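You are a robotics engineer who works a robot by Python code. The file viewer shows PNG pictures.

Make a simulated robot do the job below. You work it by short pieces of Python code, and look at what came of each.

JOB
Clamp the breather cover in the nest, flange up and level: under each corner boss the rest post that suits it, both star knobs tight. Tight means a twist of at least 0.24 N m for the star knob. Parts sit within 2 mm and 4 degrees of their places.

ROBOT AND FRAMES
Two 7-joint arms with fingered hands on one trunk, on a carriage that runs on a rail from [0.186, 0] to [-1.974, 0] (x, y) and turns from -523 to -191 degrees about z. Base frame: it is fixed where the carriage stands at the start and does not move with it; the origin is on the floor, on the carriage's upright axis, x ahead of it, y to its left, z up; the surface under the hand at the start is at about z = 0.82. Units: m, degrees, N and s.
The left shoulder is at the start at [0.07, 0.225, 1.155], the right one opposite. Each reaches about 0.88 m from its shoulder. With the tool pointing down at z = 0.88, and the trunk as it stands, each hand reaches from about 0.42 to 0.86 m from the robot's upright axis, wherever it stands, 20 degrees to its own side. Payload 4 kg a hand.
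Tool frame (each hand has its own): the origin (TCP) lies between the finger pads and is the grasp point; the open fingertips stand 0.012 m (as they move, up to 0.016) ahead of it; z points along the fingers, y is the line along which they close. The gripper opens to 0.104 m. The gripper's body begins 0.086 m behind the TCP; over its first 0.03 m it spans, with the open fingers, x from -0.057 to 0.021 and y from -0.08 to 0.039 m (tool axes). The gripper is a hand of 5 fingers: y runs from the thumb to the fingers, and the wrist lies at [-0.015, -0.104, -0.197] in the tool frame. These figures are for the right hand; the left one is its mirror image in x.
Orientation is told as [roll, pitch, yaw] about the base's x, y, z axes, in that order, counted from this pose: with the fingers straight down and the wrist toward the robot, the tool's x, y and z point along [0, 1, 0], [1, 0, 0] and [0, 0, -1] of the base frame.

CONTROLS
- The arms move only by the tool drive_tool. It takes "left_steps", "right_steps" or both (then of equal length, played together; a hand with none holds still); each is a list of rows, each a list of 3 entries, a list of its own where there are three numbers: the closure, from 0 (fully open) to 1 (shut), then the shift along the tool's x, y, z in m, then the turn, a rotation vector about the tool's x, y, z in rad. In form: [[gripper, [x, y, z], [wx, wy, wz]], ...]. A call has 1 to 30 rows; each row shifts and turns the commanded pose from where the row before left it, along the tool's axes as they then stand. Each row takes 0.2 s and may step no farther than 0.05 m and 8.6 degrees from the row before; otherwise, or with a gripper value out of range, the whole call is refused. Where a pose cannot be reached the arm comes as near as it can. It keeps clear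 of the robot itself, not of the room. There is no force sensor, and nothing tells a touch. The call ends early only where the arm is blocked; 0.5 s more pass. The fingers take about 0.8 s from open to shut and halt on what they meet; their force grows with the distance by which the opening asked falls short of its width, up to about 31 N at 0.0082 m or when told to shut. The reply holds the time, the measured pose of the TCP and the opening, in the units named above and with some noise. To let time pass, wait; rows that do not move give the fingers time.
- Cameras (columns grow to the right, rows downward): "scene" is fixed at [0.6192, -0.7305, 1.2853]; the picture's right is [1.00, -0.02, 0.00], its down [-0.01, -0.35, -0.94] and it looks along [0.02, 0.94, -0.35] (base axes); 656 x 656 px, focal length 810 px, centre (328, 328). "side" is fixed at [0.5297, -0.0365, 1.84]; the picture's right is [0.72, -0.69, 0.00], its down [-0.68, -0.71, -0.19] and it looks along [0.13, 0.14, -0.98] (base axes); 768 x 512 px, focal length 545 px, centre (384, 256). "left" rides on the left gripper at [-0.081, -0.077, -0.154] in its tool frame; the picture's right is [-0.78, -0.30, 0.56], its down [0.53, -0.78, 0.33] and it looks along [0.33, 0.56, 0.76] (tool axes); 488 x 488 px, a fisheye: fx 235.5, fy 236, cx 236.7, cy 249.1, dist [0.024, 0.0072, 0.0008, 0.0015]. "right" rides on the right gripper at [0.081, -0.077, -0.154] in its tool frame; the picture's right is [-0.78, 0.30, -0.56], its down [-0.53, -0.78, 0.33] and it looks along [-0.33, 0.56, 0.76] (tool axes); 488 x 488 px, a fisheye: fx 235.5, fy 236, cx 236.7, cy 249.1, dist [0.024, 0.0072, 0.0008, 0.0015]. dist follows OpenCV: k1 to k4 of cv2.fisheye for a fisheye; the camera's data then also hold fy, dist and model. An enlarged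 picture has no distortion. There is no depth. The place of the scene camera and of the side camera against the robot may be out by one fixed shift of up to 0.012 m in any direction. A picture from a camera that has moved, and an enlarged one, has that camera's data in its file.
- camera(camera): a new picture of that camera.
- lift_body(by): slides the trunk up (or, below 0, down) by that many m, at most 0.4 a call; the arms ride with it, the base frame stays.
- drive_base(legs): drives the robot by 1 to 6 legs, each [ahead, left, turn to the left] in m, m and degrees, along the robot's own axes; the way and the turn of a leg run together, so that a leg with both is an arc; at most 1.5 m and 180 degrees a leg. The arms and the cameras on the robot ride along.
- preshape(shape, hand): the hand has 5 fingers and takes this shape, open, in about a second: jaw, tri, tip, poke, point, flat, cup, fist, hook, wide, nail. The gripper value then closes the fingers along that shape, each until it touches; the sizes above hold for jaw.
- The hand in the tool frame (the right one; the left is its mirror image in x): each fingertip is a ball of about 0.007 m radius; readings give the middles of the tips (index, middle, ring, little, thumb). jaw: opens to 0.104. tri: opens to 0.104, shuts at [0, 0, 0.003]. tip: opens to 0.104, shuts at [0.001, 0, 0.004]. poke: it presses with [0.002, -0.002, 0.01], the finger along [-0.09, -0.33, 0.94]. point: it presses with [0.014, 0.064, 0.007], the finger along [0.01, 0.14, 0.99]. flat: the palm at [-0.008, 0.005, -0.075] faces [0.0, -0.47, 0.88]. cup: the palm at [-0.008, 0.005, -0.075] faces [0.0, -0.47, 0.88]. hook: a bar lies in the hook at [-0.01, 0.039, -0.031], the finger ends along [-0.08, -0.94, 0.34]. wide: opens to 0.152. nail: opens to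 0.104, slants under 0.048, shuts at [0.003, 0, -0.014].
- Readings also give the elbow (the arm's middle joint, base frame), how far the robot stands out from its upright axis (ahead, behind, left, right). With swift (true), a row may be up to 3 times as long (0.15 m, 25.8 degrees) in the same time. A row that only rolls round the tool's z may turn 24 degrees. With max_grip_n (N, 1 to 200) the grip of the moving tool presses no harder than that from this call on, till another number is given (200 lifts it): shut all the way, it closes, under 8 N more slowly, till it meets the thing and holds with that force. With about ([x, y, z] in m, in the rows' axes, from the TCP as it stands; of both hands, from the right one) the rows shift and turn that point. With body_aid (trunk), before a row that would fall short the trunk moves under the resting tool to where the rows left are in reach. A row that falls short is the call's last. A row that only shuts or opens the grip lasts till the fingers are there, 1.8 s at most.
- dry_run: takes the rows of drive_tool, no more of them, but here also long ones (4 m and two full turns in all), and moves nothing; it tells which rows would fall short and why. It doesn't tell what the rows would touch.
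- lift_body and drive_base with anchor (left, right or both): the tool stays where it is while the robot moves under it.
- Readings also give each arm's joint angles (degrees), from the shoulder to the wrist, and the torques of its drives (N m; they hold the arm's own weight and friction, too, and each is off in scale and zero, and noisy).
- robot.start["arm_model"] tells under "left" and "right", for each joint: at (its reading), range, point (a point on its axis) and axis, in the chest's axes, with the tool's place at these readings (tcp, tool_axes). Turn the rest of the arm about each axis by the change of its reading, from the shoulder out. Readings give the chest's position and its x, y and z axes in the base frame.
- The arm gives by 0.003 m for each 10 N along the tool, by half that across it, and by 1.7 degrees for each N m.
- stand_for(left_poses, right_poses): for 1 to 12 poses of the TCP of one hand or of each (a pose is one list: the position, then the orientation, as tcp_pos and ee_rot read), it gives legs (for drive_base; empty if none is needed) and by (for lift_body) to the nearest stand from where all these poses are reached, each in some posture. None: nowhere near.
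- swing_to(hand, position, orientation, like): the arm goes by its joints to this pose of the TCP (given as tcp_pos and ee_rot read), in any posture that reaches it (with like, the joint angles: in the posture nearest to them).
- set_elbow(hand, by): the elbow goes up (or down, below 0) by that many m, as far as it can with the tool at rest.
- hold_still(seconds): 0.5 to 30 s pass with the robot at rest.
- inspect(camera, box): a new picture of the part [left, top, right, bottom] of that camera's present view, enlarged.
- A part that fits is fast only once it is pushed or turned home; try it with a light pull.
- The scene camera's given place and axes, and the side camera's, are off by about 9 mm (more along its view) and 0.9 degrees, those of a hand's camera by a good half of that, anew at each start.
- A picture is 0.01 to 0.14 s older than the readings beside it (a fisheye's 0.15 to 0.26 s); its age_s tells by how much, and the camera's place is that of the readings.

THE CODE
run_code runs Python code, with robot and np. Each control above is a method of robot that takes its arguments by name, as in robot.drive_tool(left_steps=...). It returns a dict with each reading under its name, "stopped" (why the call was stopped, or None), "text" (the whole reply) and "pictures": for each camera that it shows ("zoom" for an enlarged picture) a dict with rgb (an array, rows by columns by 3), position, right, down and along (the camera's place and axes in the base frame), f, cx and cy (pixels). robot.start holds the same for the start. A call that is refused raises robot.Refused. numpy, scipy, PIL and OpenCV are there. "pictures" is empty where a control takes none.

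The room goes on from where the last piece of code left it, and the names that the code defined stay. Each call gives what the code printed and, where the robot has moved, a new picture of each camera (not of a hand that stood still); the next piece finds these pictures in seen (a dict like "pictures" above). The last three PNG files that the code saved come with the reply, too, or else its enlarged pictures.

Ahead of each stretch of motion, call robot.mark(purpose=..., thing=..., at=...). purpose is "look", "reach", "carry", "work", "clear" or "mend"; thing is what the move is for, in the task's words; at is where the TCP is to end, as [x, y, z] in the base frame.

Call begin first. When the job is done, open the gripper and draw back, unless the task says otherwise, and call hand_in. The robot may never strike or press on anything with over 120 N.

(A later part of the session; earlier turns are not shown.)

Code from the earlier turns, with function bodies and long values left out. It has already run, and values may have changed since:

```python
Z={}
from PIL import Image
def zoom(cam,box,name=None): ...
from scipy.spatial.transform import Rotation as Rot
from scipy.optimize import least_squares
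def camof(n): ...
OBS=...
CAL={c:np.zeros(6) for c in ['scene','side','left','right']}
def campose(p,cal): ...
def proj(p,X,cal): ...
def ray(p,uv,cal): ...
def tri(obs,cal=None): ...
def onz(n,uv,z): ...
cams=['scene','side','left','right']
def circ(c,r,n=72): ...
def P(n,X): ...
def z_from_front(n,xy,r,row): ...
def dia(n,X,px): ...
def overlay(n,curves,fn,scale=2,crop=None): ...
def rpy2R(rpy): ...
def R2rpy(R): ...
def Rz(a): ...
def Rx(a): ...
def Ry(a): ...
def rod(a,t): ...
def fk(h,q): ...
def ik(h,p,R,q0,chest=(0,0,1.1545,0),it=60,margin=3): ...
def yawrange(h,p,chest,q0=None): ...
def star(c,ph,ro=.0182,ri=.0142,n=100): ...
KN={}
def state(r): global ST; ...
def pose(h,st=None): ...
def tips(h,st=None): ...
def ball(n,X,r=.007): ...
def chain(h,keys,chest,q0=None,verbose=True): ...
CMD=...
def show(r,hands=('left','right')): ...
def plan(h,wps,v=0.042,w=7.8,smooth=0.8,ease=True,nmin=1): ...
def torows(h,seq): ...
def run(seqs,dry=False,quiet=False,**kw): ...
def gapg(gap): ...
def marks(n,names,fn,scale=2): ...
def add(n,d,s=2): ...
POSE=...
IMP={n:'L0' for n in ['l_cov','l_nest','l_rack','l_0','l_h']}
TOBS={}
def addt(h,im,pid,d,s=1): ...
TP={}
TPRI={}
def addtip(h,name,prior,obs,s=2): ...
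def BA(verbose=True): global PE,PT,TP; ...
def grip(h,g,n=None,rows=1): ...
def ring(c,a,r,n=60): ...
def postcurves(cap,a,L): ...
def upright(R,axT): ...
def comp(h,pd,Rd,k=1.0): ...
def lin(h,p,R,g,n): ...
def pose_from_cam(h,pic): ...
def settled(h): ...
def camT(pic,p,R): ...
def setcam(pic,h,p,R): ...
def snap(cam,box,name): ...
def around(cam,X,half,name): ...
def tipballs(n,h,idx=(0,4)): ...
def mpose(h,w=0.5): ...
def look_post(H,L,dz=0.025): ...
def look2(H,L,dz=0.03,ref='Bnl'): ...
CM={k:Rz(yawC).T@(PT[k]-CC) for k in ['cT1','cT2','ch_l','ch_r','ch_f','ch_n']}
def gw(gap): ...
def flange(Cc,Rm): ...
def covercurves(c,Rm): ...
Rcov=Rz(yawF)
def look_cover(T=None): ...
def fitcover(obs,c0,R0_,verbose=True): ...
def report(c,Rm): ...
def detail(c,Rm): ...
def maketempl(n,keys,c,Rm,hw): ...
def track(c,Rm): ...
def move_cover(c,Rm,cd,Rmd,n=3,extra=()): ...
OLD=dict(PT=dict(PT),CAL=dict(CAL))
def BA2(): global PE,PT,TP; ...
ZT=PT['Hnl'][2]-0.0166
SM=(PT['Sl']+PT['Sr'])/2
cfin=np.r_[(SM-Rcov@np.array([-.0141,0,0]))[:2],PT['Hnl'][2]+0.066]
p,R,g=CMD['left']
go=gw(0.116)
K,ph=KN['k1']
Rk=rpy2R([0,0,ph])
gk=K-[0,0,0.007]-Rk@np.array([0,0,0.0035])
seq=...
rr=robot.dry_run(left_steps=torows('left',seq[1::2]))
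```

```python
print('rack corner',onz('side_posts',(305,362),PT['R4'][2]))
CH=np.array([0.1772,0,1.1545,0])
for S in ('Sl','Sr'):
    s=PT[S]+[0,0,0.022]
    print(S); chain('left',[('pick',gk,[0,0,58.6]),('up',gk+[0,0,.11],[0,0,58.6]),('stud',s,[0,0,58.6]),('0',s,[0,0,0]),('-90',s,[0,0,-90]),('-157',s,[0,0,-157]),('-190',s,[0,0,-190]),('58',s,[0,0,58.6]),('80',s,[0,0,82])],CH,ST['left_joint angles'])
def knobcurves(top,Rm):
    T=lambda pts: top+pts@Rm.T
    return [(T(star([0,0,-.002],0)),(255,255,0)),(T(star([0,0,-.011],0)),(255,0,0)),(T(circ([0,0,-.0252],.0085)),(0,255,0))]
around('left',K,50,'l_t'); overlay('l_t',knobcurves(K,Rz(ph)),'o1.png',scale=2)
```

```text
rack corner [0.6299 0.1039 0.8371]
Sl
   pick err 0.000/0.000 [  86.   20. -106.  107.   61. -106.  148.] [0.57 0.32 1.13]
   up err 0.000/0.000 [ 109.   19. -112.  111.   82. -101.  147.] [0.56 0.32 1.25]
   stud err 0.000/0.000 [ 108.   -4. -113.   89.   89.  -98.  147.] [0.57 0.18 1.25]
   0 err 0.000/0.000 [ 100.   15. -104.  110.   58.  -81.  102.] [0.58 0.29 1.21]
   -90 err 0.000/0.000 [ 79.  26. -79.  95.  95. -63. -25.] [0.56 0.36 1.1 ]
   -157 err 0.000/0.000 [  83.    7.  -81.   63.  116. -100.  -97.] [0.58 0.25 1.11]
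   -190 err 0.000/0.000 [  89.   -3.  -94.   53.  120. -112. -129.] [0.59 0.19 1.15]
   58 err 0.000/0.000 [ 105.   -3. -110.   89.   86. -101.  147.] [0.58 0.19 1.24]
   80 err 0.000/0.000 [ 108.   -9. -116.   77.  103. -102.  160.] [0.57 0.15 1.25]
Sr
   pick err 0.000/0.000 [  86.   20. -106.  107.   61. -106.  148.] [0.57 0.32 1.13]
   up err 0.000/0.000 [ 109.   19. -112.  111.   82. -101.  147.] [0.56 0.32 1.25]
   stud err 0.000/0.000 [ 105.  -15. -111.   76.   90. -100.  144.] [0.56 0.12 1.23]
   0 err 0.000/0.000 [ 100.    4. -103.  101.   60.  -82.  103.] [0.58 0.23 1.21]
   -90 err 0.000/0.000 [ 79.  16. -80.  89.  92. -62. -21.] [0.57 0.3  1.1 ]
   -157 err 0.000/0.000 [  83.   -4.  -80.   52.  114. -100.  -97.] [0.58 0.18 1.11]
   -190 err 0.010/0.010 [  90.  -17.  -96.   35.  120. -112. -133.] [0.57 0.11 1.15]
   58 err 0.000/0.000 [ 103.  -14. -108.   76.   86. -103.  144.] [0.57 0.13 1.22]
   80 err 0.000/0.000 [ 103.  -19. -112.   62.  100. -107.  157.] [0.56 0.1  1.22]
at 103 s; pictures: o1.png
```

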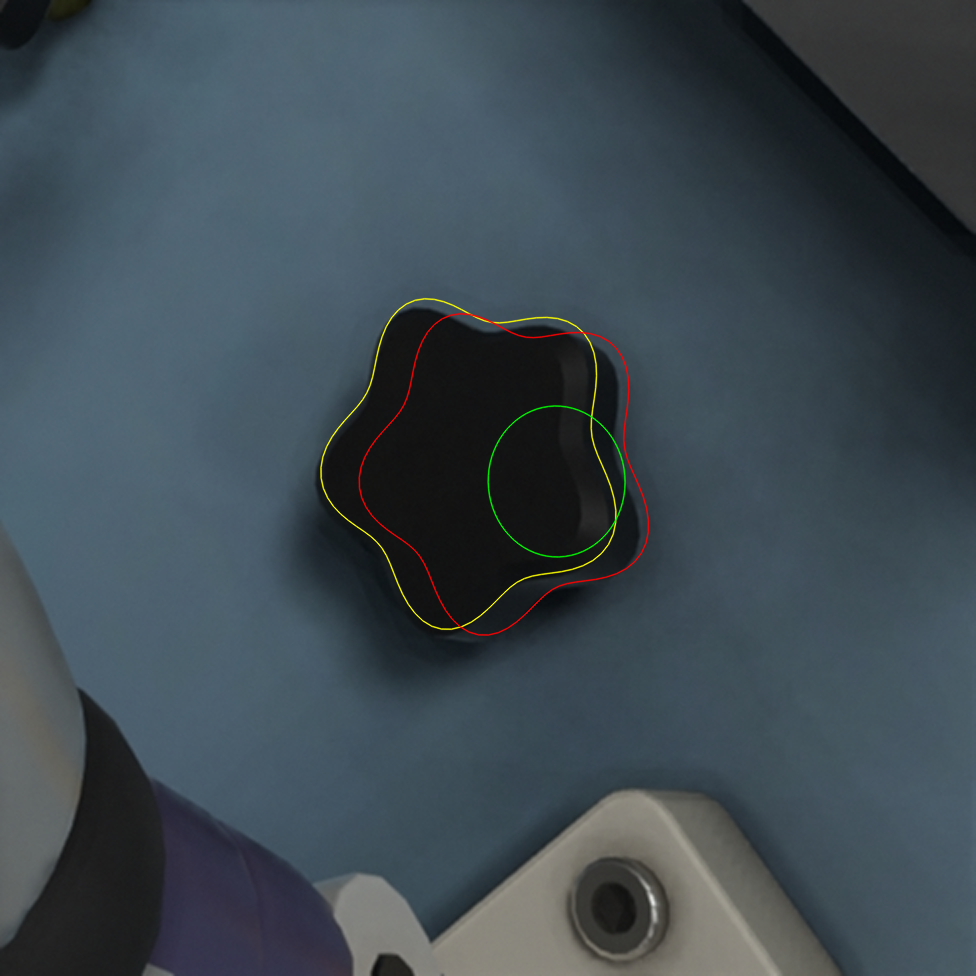

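```python
Rk=rpy2R([0,0,ph+72]); kp=np.array([0.0002,-0.0004,0.0035]); gk=K-[0,0,0.0068]-Rk@kp
gko=gapg(0.045)
robot.mark(purpose='reach',thing='star knob',at=[float(x) for x in gk])
seq=plan('left',[(gk+[0,0,0.032],Rk,gko),(gk+[0,0,0.02],Rk,gko)],v=0.02,w=8.0)
r=run({'left':seq})
around('left',K,62,'l_t'); overlay('l_t',knobcurves(K,Rz(ph))+tipballs('l_t','left',(0,1,4)),'o1.png',scale=2)
around('scene',K+[0,0,.015],55,'sc_t'); overlay('sc_t',knobcurves(K,Rz(ph))+tipballs('sc_t','left',(0,1,4)),'o2.png',scale=1)
```

```text
t 106.4 stopped None
left [0.6651 0.0966 0.8609] [-0.1, 0.0, 58.1] gap 0.0439 | err mm [ 0.9 -1.5  0.7] deg [-0.05 -0.09 -0.51]
  q [93.3, 19.2, -109.7, 109.0, 67.6, -103.2, 148.8] tau [14.04, 0.34, 6.51, 0.31, -0.38, -0.71, -0.07] elbow [0.5754, 0.317, 1.1608]
  tips [[-0.0078, 0.0287, 0.0041], [0.009, 0.0296, 0.004], [0.025, -0.0073, -0.0554], [0.0367, -0.0075, -0.0613], [0.0004, -0.0298, 0.003]]
at 106 s; pictures: scene, left, side, o1.png, o2.png
```

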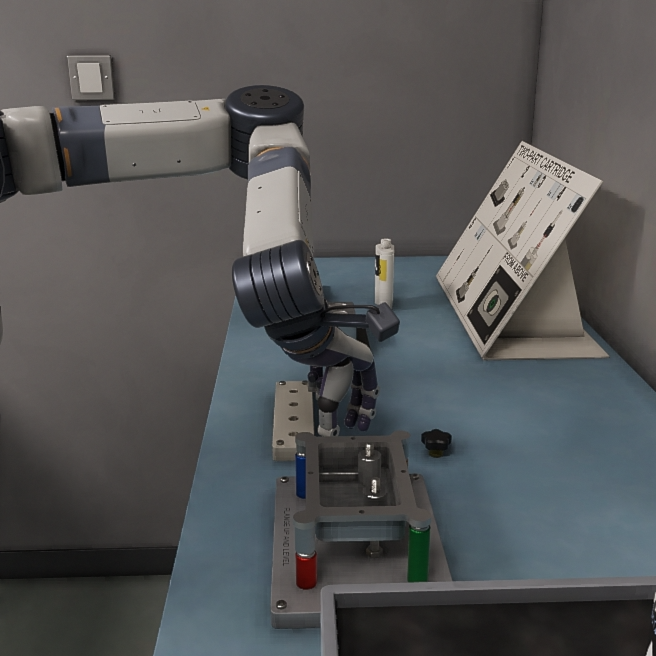

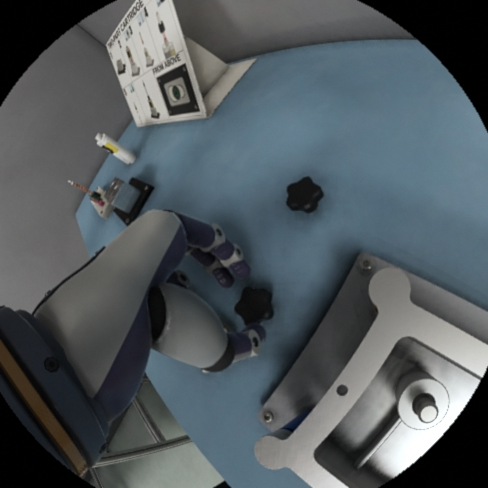

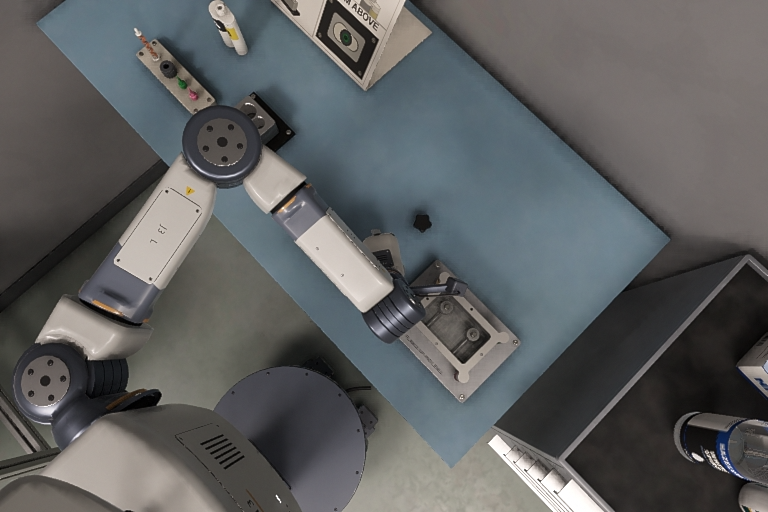

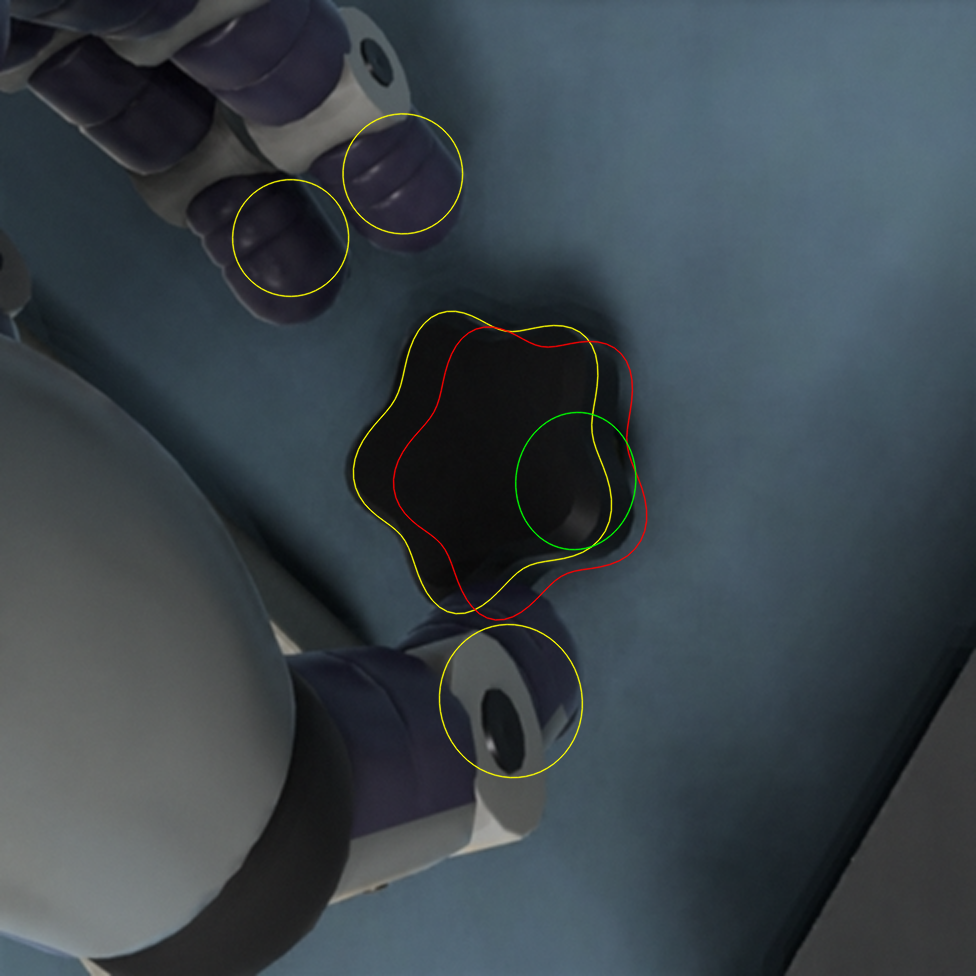

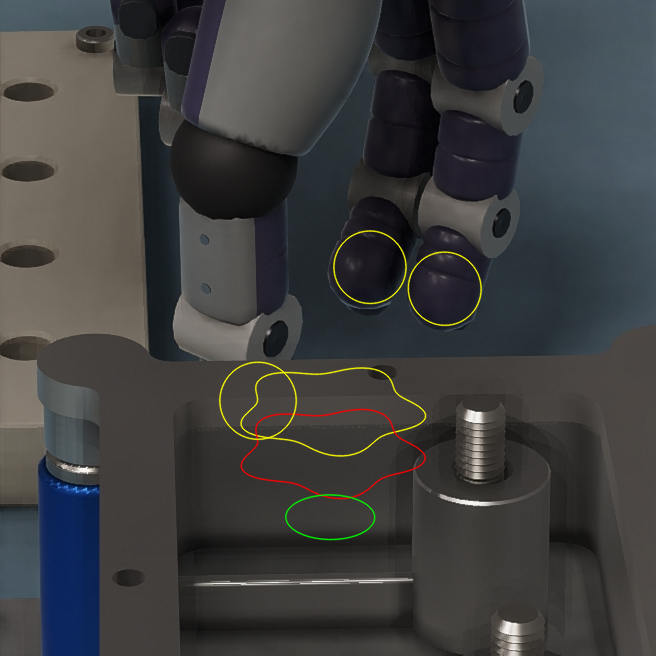

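```python
gk2=gk+np.array([-0.0008,0.0012,-0.0003])
r=run({'left':plan('left',[(gk2,Rk,gko)],v=0.012,smooth=0.5)})
r=grip('left',1.0,22)
around('left',K,62,'l_t'); overlay('l_t',knobcurves(K,Rz(ph))+tipballs('l_t','left',(0,1,4)),'o1.png',scale=2)
Image.open('o1.png').point(lambda v:int(255*(v/255)**0.6)).save('o1.png')
```

```text
t 107.5 stopped None
left [0.6639 0.0978 0.8411] [-0.1, 0.0, 58.1] gap 0.0435 | err mm [ 0.5 -1.5  1.2] deg [-0.05 -0.09 -0.51]
  q [91.2, 19.1, -111.0, 108.3, 65.4, -102.0, 149.4] tau [13.98, 0.39, 6.23, 0.7, -0.39, -0.66, -0.08] elbow [0.5751, 0.318, 1.1495]
  tips [[-0.0078, 0.0287, 0.0041], [0.0095, 0.031, 0.004], [0.025, -0.0073, -0.0554], [0.0367, -0.0075, -0.0613], [0.0004, -0.0298, 0.003]]
t 109.3 stopped None
left [0.664  0.098  0.8411] [-0.1, 0.0, 58.1] gap 0.0231 | err mm [ 0.6 -1.3  1.2] deg [-0.05 -0.09 -0.51]
  q [91.2, 19.2, -111.0, 108.3, 65.4, -102.0, 149.4] tau [14.12, -0.63, 6.43, 0.72, -0.29, -0.8, -0.02] elbow [0.5751, 0.318, 1.1495]
  tips [[-0.0108, 0.0195, 0.0035], [0.0086, 0.019, 0.0038], [0.0251, -0.0073, -0.0621], [0.036, -0.0072, -0.0666], [-0.0004, -0.0197, 0.0031]]
at 109 s; pictures: scene, left, side, o1.png
```

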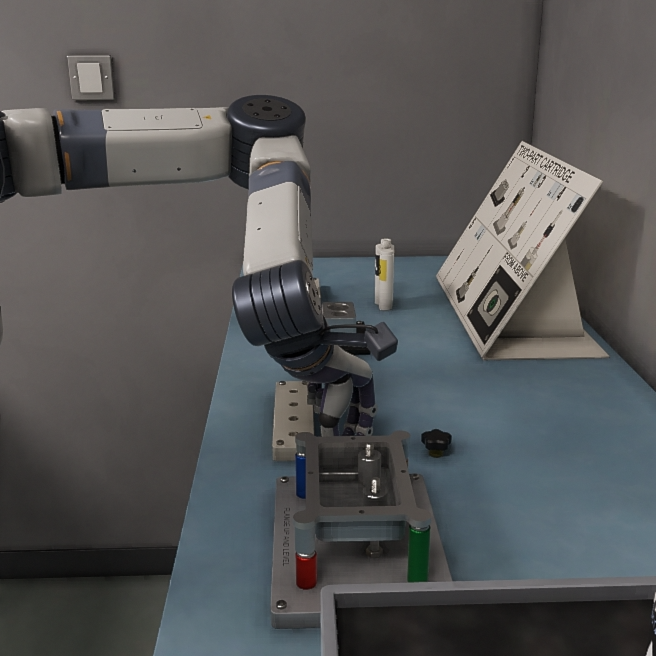

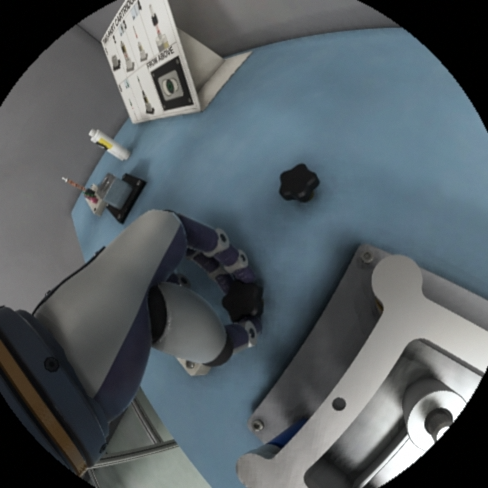

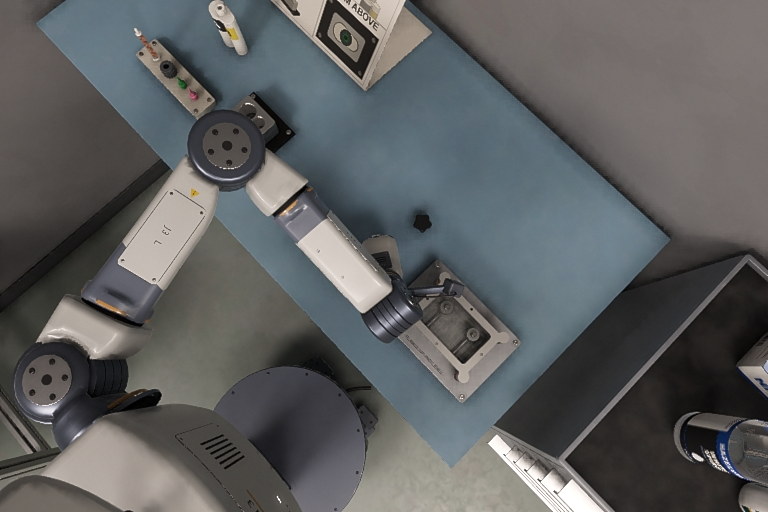

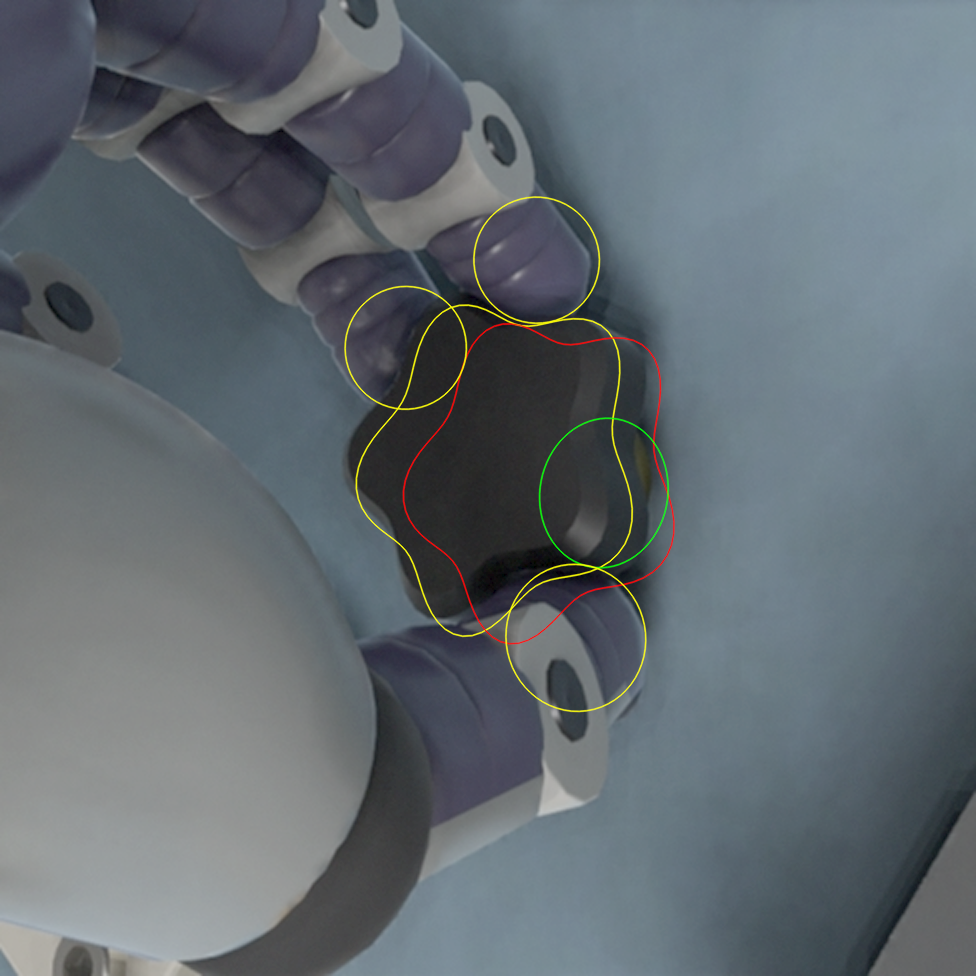

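```python
p,R=pose('left')
kT=R.T@(K-p)+np.array([0.0005,0.0012,-0.001]); kRT=R.T@Rz(ph-5); print(kT)
S=PT['Sl']; Rs=rpy2R([0,0,60]); tgt=S+[0,0,0.0252+0.005]-Rs@kT
robot.mark(purpose='carry',thing='star knob',at=[float(x) for x in tgt-[0,0,0.012]])
p,R,g=CMD['left']
seq=plan('left',[(p+[0,0,0.06],R,1.0),(np.array([0.668,0.06,0.955]),Rs,1.0),(tgt+[0,0.01,0.018],Rs,1.0),(tgt,Rs,1.0)],v=0.032)
r=run({'left':seq})
def look_knob(S,g=0.65):
    p,R=pose('left'); top=p+R@kT; Rm=R@kRT; print('hub bottom - stud top',(top+Rm@[0,0,-.0252]-S)*1000)
    cur=knobcurves(top,Rm)+[(circ(S,.004),(255,0,255)),(circ(np.r_[S[:2],cfin[2]],.0112),(0,255,255))]
    around('scene',S+[0,0,.012],50,'sc_t');around('left',S+[0,0,.015],55,'l_t')
    for i,n in enumerate(['sc_t','l_t']):
        overlay(n,cur,'o%d.png'%(i+1),scale=[3,2][i],crop=[[150,110,510,480],None][i]); Image.open('o%d.png'%(i+1)).point(lambda v:int(255*(v/255)**g)).save('o%d.png'%(i+1))
look_knob(S)
```

```text
[ 0.0005  0.001  -0.0034]
t 111.9 stopped None
left [ 0.68   -0.0346  0.9417] [-0.1, 0.1, 59.6] gap 0.0222 | err mm [-0.4 -0.1  2. ] deg [-0.14 -0.04 -0.4 ]
  q [100.2, -1.7, -102.9, 88.5, 80.9, -108.5, 146.5] tau [14.3, 1.2, 6.4, -0.36, -0.39, -0.64, 0.02] elbow [0.582, 0.1967, 1.2056]
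  tips [[-0.009, 0.0191, 0.0038], [0.009, 0.0193, 0.003], [0.0248, -0.0043, -0.0665], [0.0371, -0.0054, -0.0697], [-0.0008, -0.018, 0.0032]]
hub bottom - stud top [-0.396  -0.14    6.9602]
at 112 s; pictures: scene, left, side, o1.png, o2.png
```

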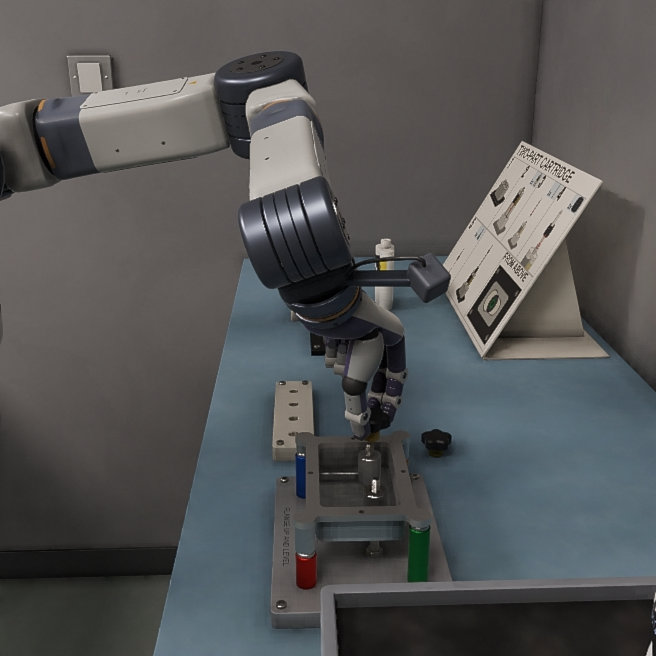

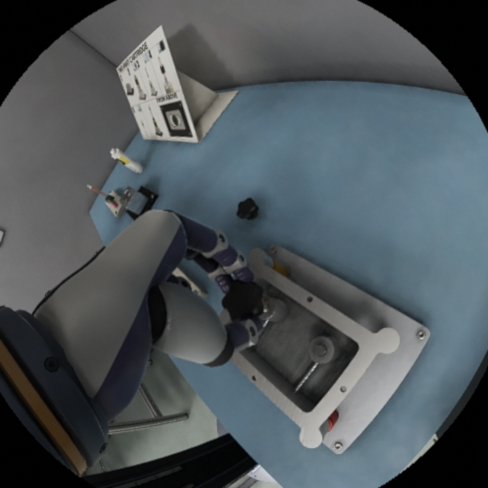

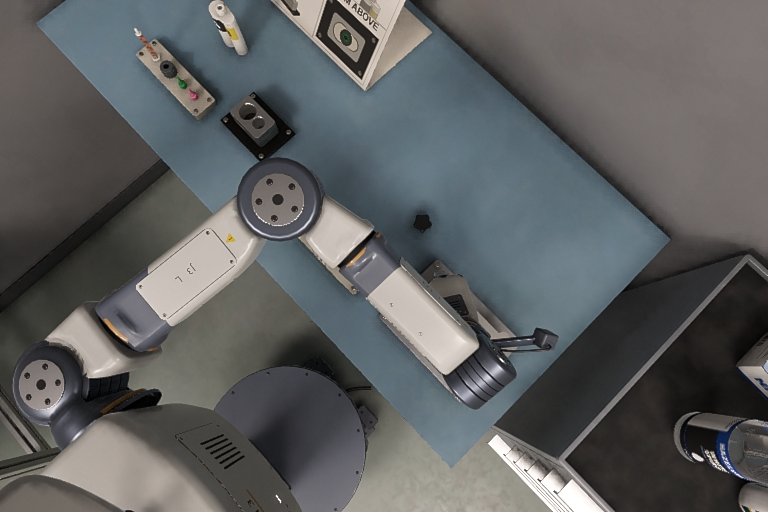

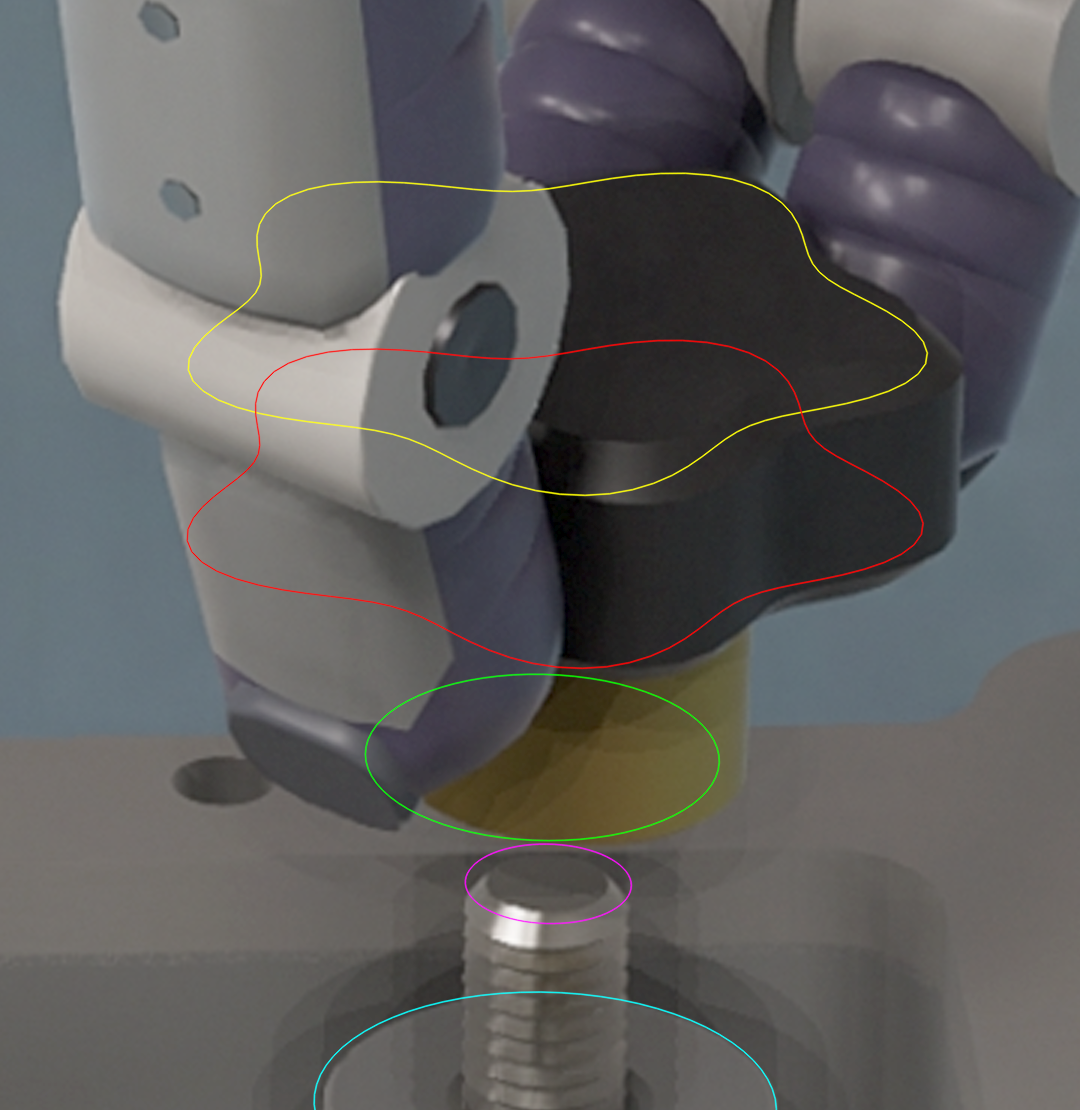

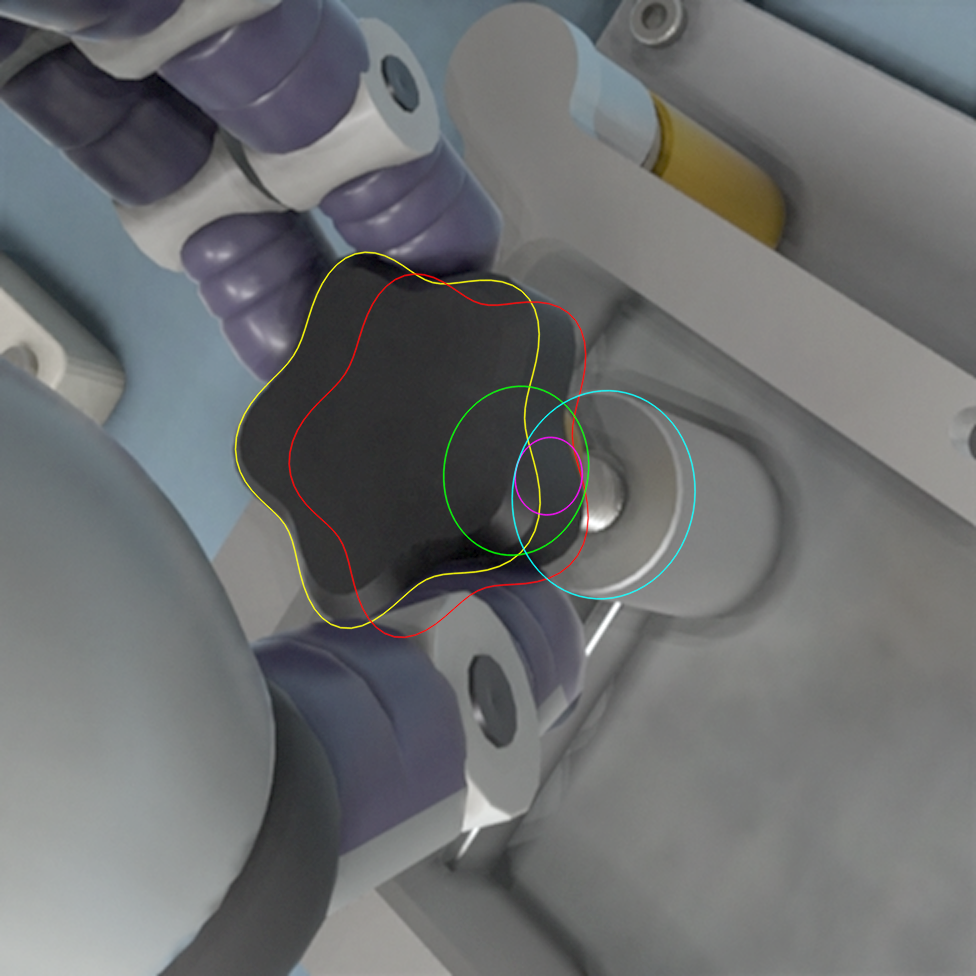

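```python
p,R,g=CMD['left']
r=run({'left':[(p+np.array(o),R,1.0) for o in [(-0.0008,0,-0.003),(-0.0008,0,-0.005),(-0.0008,0,-0.005)]]})
kT=kT+pose('left')[1].T@np.array([0.0008,0.0001,-0.0003]); kRT=kRT@Rz(1)
def knobcurves(top,Rm):
    T=lambda pts: top+pts@Rm.T
    return [(T(star([0,0,-.002],0,.018,.014)),(255,255,0)),(T(star([0,0,-.011],0,.018,.014)),(255,0,0)),(T(circ([0,0,-.0252],.0084)),(0,255,0))]
def look_knob(S,g=0.65):
    p,R=pose('left'); top=p+R@kT; Rm=R@kRT; print('hub bottom - stud top',(top+Rm@[0,0,-.0252]-S)*1000)
    cur=knobcurves(top,Rm)+[(circ(S,.004),(255,0,255))]+[(circ(np.r_[s[:2],cfin[2]],.0109),(0,255,255)) for s in (PT['Sl'],PT['Sr'])]+[(circ(cfin+Rcov@CM[k],.0024),(0,255,255)) for k in ('ch_l','ch_r','ch_n','ch_f')]
    around('scene',S+[0,0,.012],50,'sc_t');around('left',S+[0,0,.01],65,'l_t')
    for i,n in enumerate(['sc_t','l_t']):
        overlay(n,cur,'o%d.png'%(i+1),scale=[3,2][i],crop=[[150,130,510,500],None][i]); Image.open('o%d.png'%(i+1)).point(lambda v:int(255*(v/255)**g)).save('o%d.png'%(i+1))
look_knob(S)
```

```text
t 112.6 stopped None
left [ 0.6805 -0.0333  0.9358] [-0.1, 0.0, 59.6] gap 0.0222 | err mm [0.9 1.2 1.1] deg [-0.05 -0.09 -0.4 ]
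  q [99.8, -1.8, -103.3, 88.6, 80.5, -108.2, 146.7] tau [14.6, 1.13, 6.48, -0.25, -0.39, -0.68, -0.01] elbow [0.5826, 0.1964, 1.2032]
  tips [[-0.009, 0.0191, 0.0038], [0.009, 0.0193, 0.003], [0.0248, -0.0043, -0.0665], [0.0371, -0.0054, -0.0697], [-0.0008, -0.018, 0.0032]]
hub bottom - stud top [0.9233 1.2927 0.7619]
at 113 s; pictures: scene, left, side, o1.png, o2.png
```

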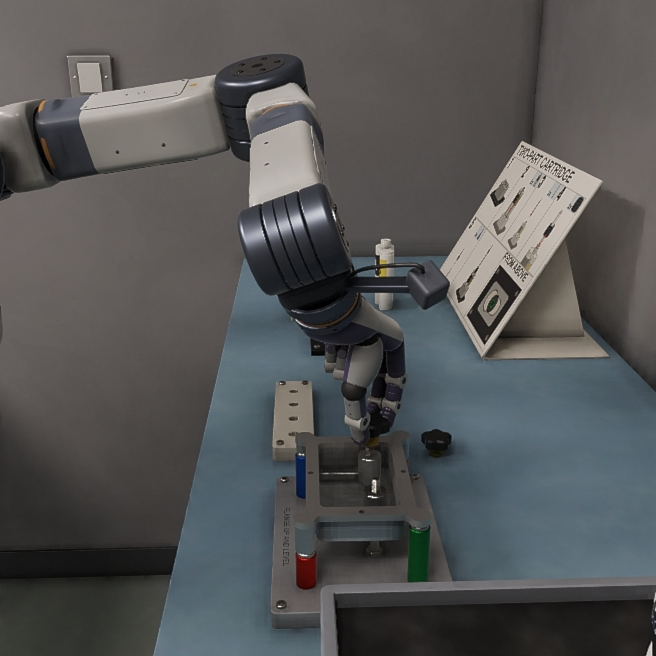

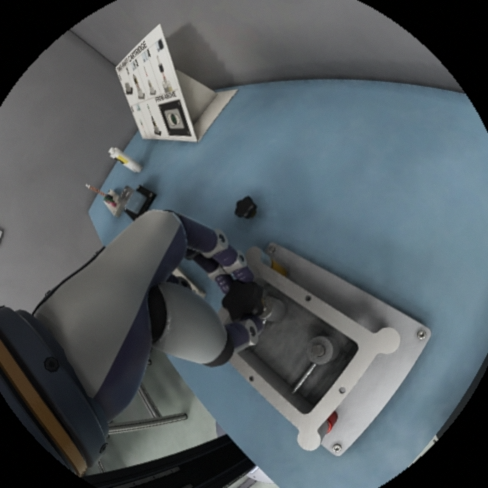

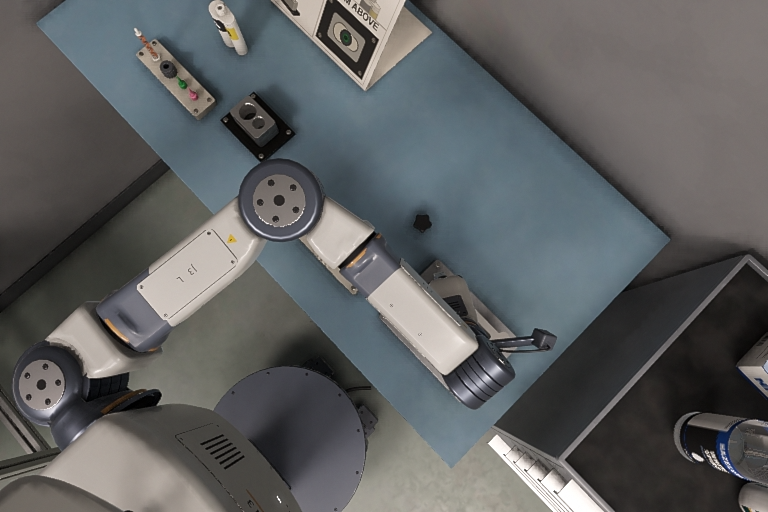

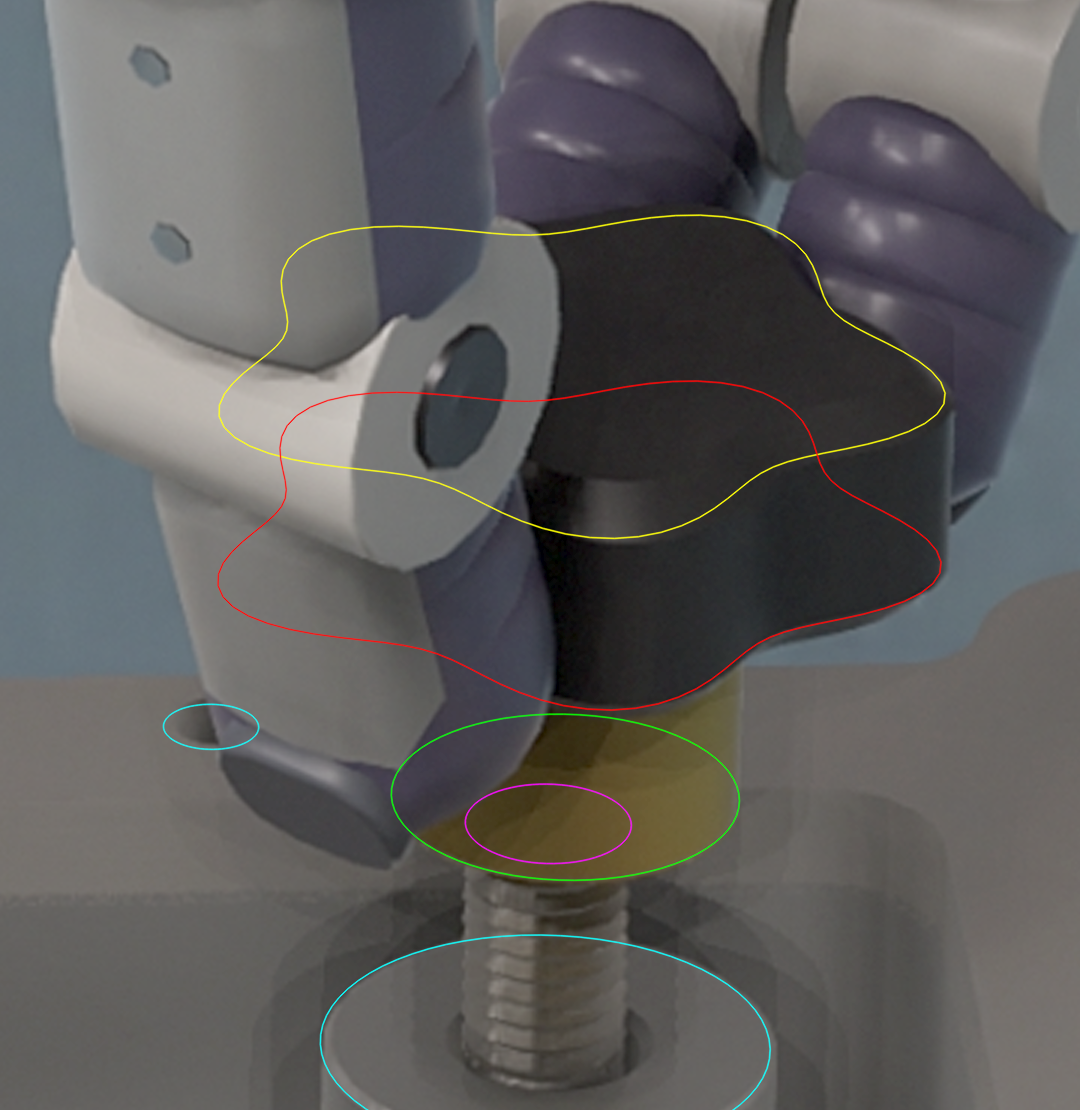

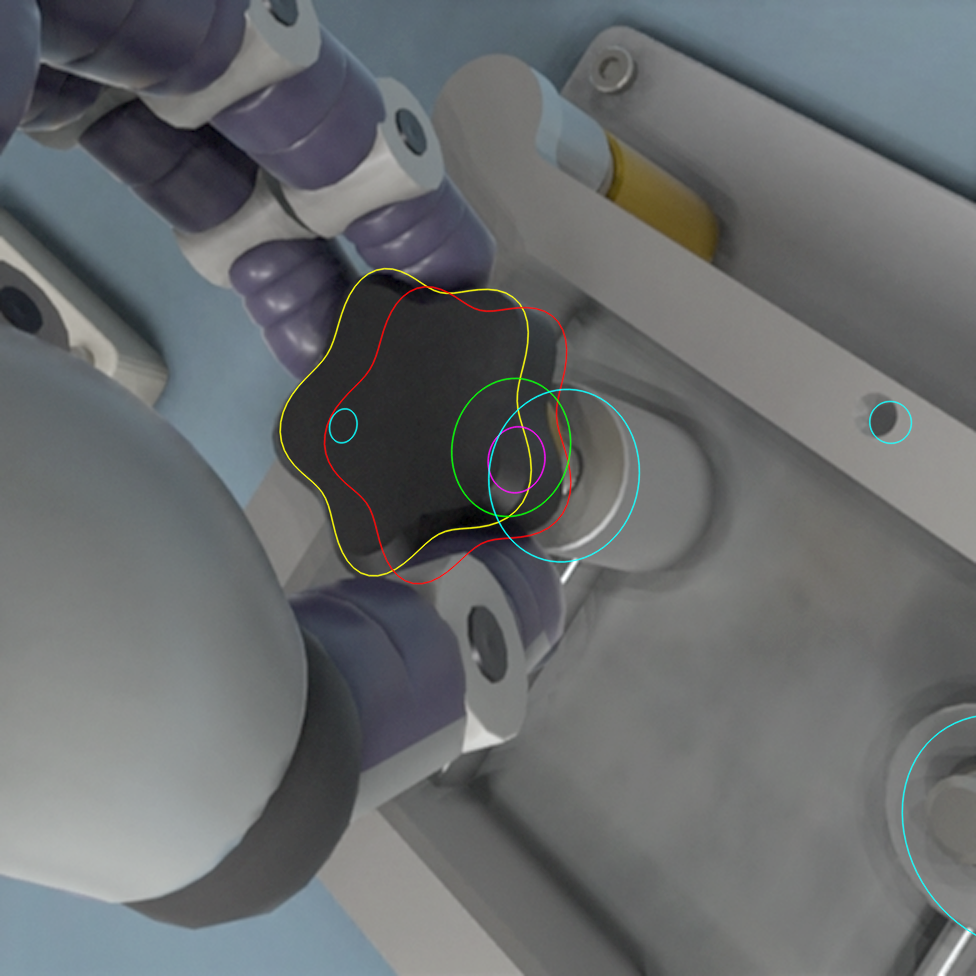

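```python
print(pose('left'), kT, kRT, S)
look_knob(S)
print(ST['text'])
```

```text
(array([ 0.6805, -0.0333,  0.9358]), array([[-0.8625,  0.506 ,  0.0015],
       [ 0.506 ,  0.8625, -0.0009],
       [-0.0017,  0.    , -1.    ]])) [-0.0001  0.0015 -0.0031] [[-0.9681  0.2505 -0.0017]
 [ 0.2505  0.9681  0.    ]
 [ 0.0017 -0.0004 -1.    ]] [ 0.6804 -0.0334  0.913 ]
hub bottom - stud top [0.9233 1.2927 0.7619]
clock: 112.6
left_tcp_pos: [0.6805, -0.0333, 0.9358]
left_ee_rot: [-0.1, 0.0, 59.6]
left_finger_gap: 0.0222
left_shape: tri
left_fingertips: [[-0.009, 0.0191, 0.0038], [0.009, 0.0193, 0.003], [0.0248, -0.0043, -0.0665], [0.0371, -0.0054, -0.0697], [-0.0008, -0.018, 0.0032]]
left_joint angles: [99.8, -1.8, -103.3, 88.6, 80.5, -108.2, 146.7]
left_joint torques: [14.6, 1.13, 6.48, -0.25, -0.39, -0.68, -0.01]
left_elbow: [0.5826, 0.1964, 1.2032]
right_tcp_pos: [0.4607, -0.5217, 1.0604]
right_ee_rot: [-0.1, -10.1, -34.7]
right_finger_gap: 0.1037
right_shape: jaw
right_fingertips: [[0.0066, 0.0579, 0.0031], [-0.0112, 0.0588, 0.0044], [-0.0284, 0.0595, 0.0002], [-0.0428, 0.0574, -0.0191], [0.0005, -0.058, 0.002]]
right_joint angles: [93.2, 132.1, -70.0, 140.3, -106.8, 71.6, -134.4]
right_joint torques: [-2.08, 1.17, 4.24, -0.75, -0.53, -0.97, -0.23]
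right_elbow: [0.0346, -0.4912, 1.1437]
left joints allow a turn about the tool's z of: [300.0, -40.0]
trunk travel left (down, up): [-0.645, 0.295]
robot x, y, heading: [0.1789, 0.0031, 0.0]
stands out: [0.542, 2.372, 0.282, 0.597]
chest position: [0.1782, -0.0013, 1.15]
chest axes: [[1.0, 0.0, -0.0001], [0.0, 1.0, 0.0001], [0.0001, -0.0001, 1.0]]
at 113 s; pictures: o1.png, o2.png
```

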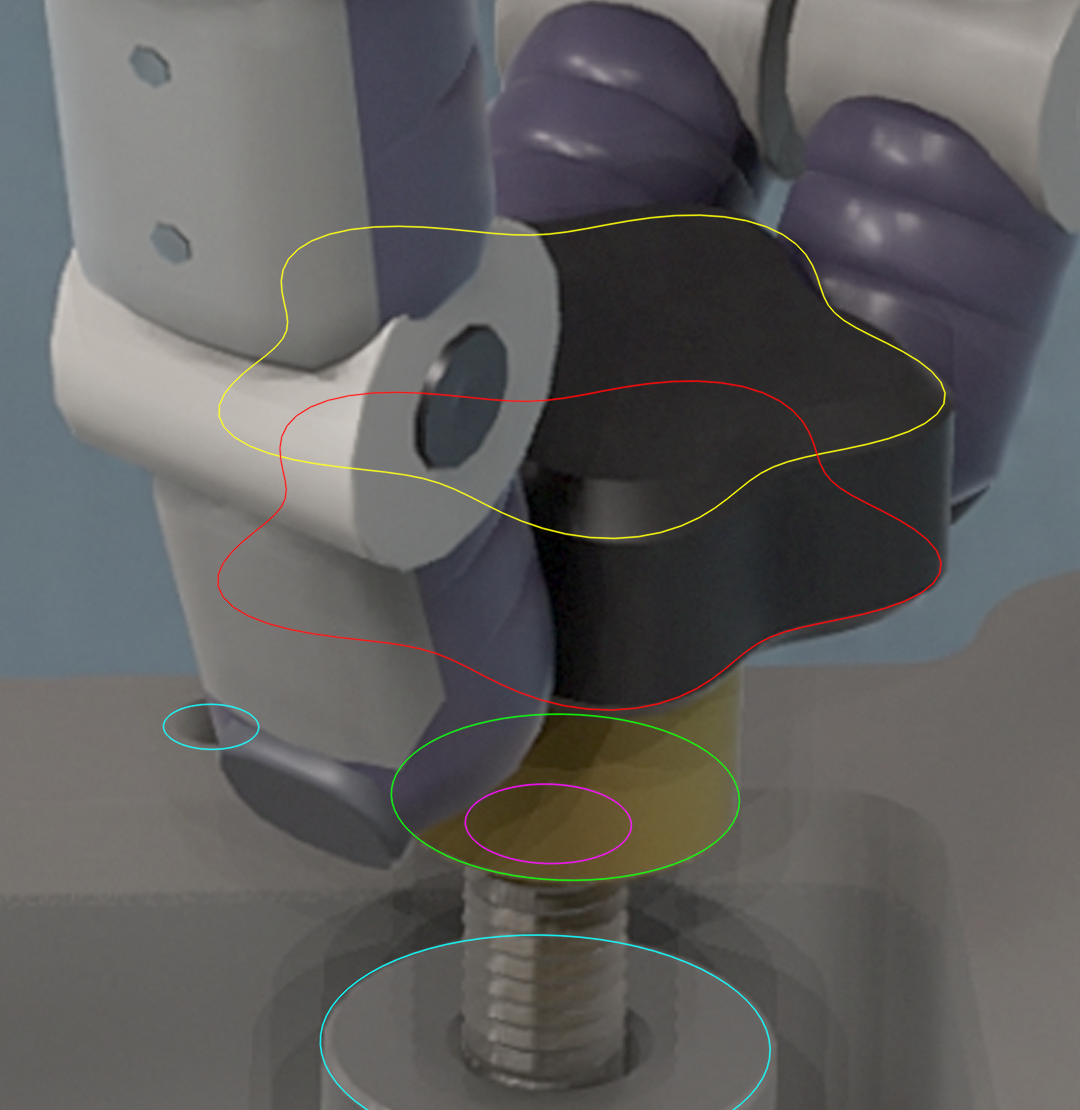

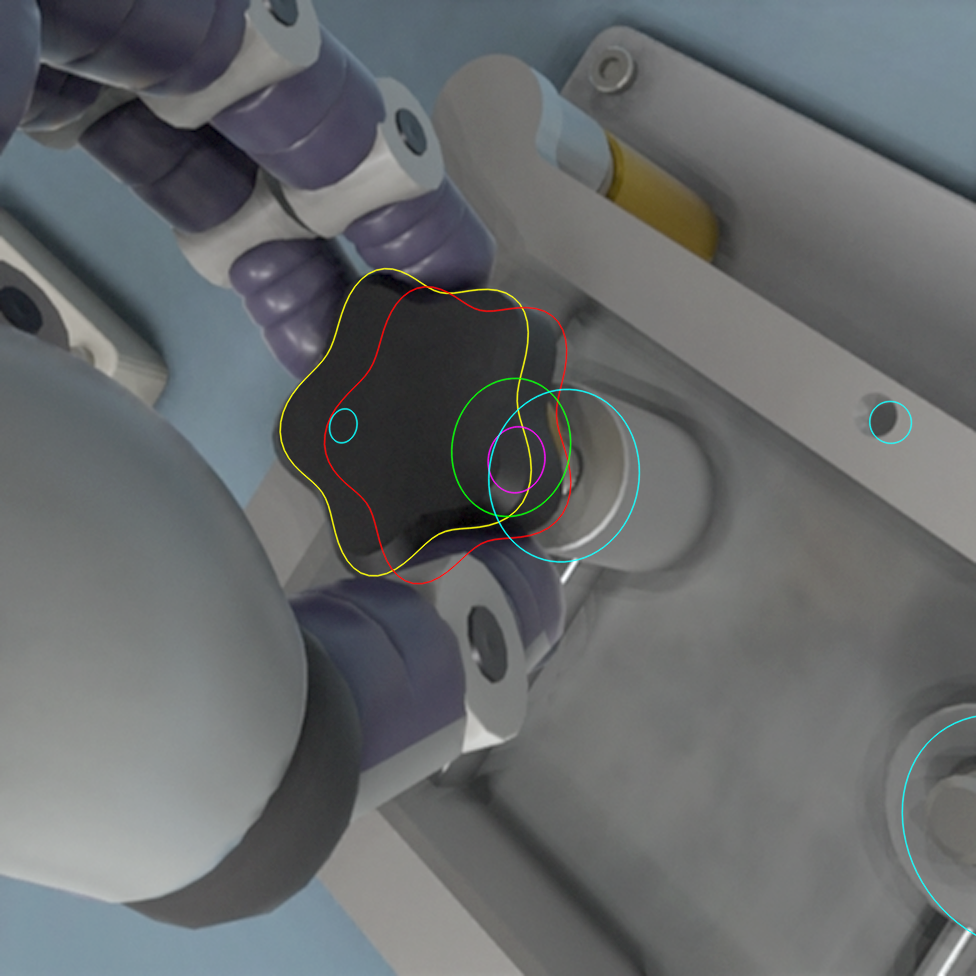

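```python
p,R,g=CMD['left']
robot.mark(purpose='carry',thing='star knob',at=[0.6790,-0.0345,0.932])
p1=p+[-0.0010,-0.0012,-0.0002]; p2=p1+[0,0,-0.0028]
r=run({'left':[(p1,R,1.0),(p1+[0,0,-0.001],R,1.0),(p2,R,1.0)]},max_grip_n=22)
look_knob(S)
```

```text
t 113.6 stopped None
left [ 0.6797 -0.035   0.9336] [-0.1, 0.0, 59.6] gap 0.0222 | err mm [1.1 0.7 1.9] deg [-0.05 -0.09 -0.4 ]
  q [98.5, -1.7, -102.1, 88.5, 79.2, -109.4, 146.8] tau [14.3, -0.19, 6.48, -0.06, -0.11, -0.43, -0.05] elbow [0.5825, 0.1928, 1.1961]
  tips [[-0.009, 0.0191, 0.0038], [0.009, 0.0193, 0.003], [0.0248, -0.0043, -0.0665], [0.0371, -0.0054, -0.0697], [-0.0008, -0.018, 0.0032]]
hub bottom - stud top [ 0.1233 -0.4073 -1.4381]
at 114 s; pictures: scene, side, o1.png, o2.png
```

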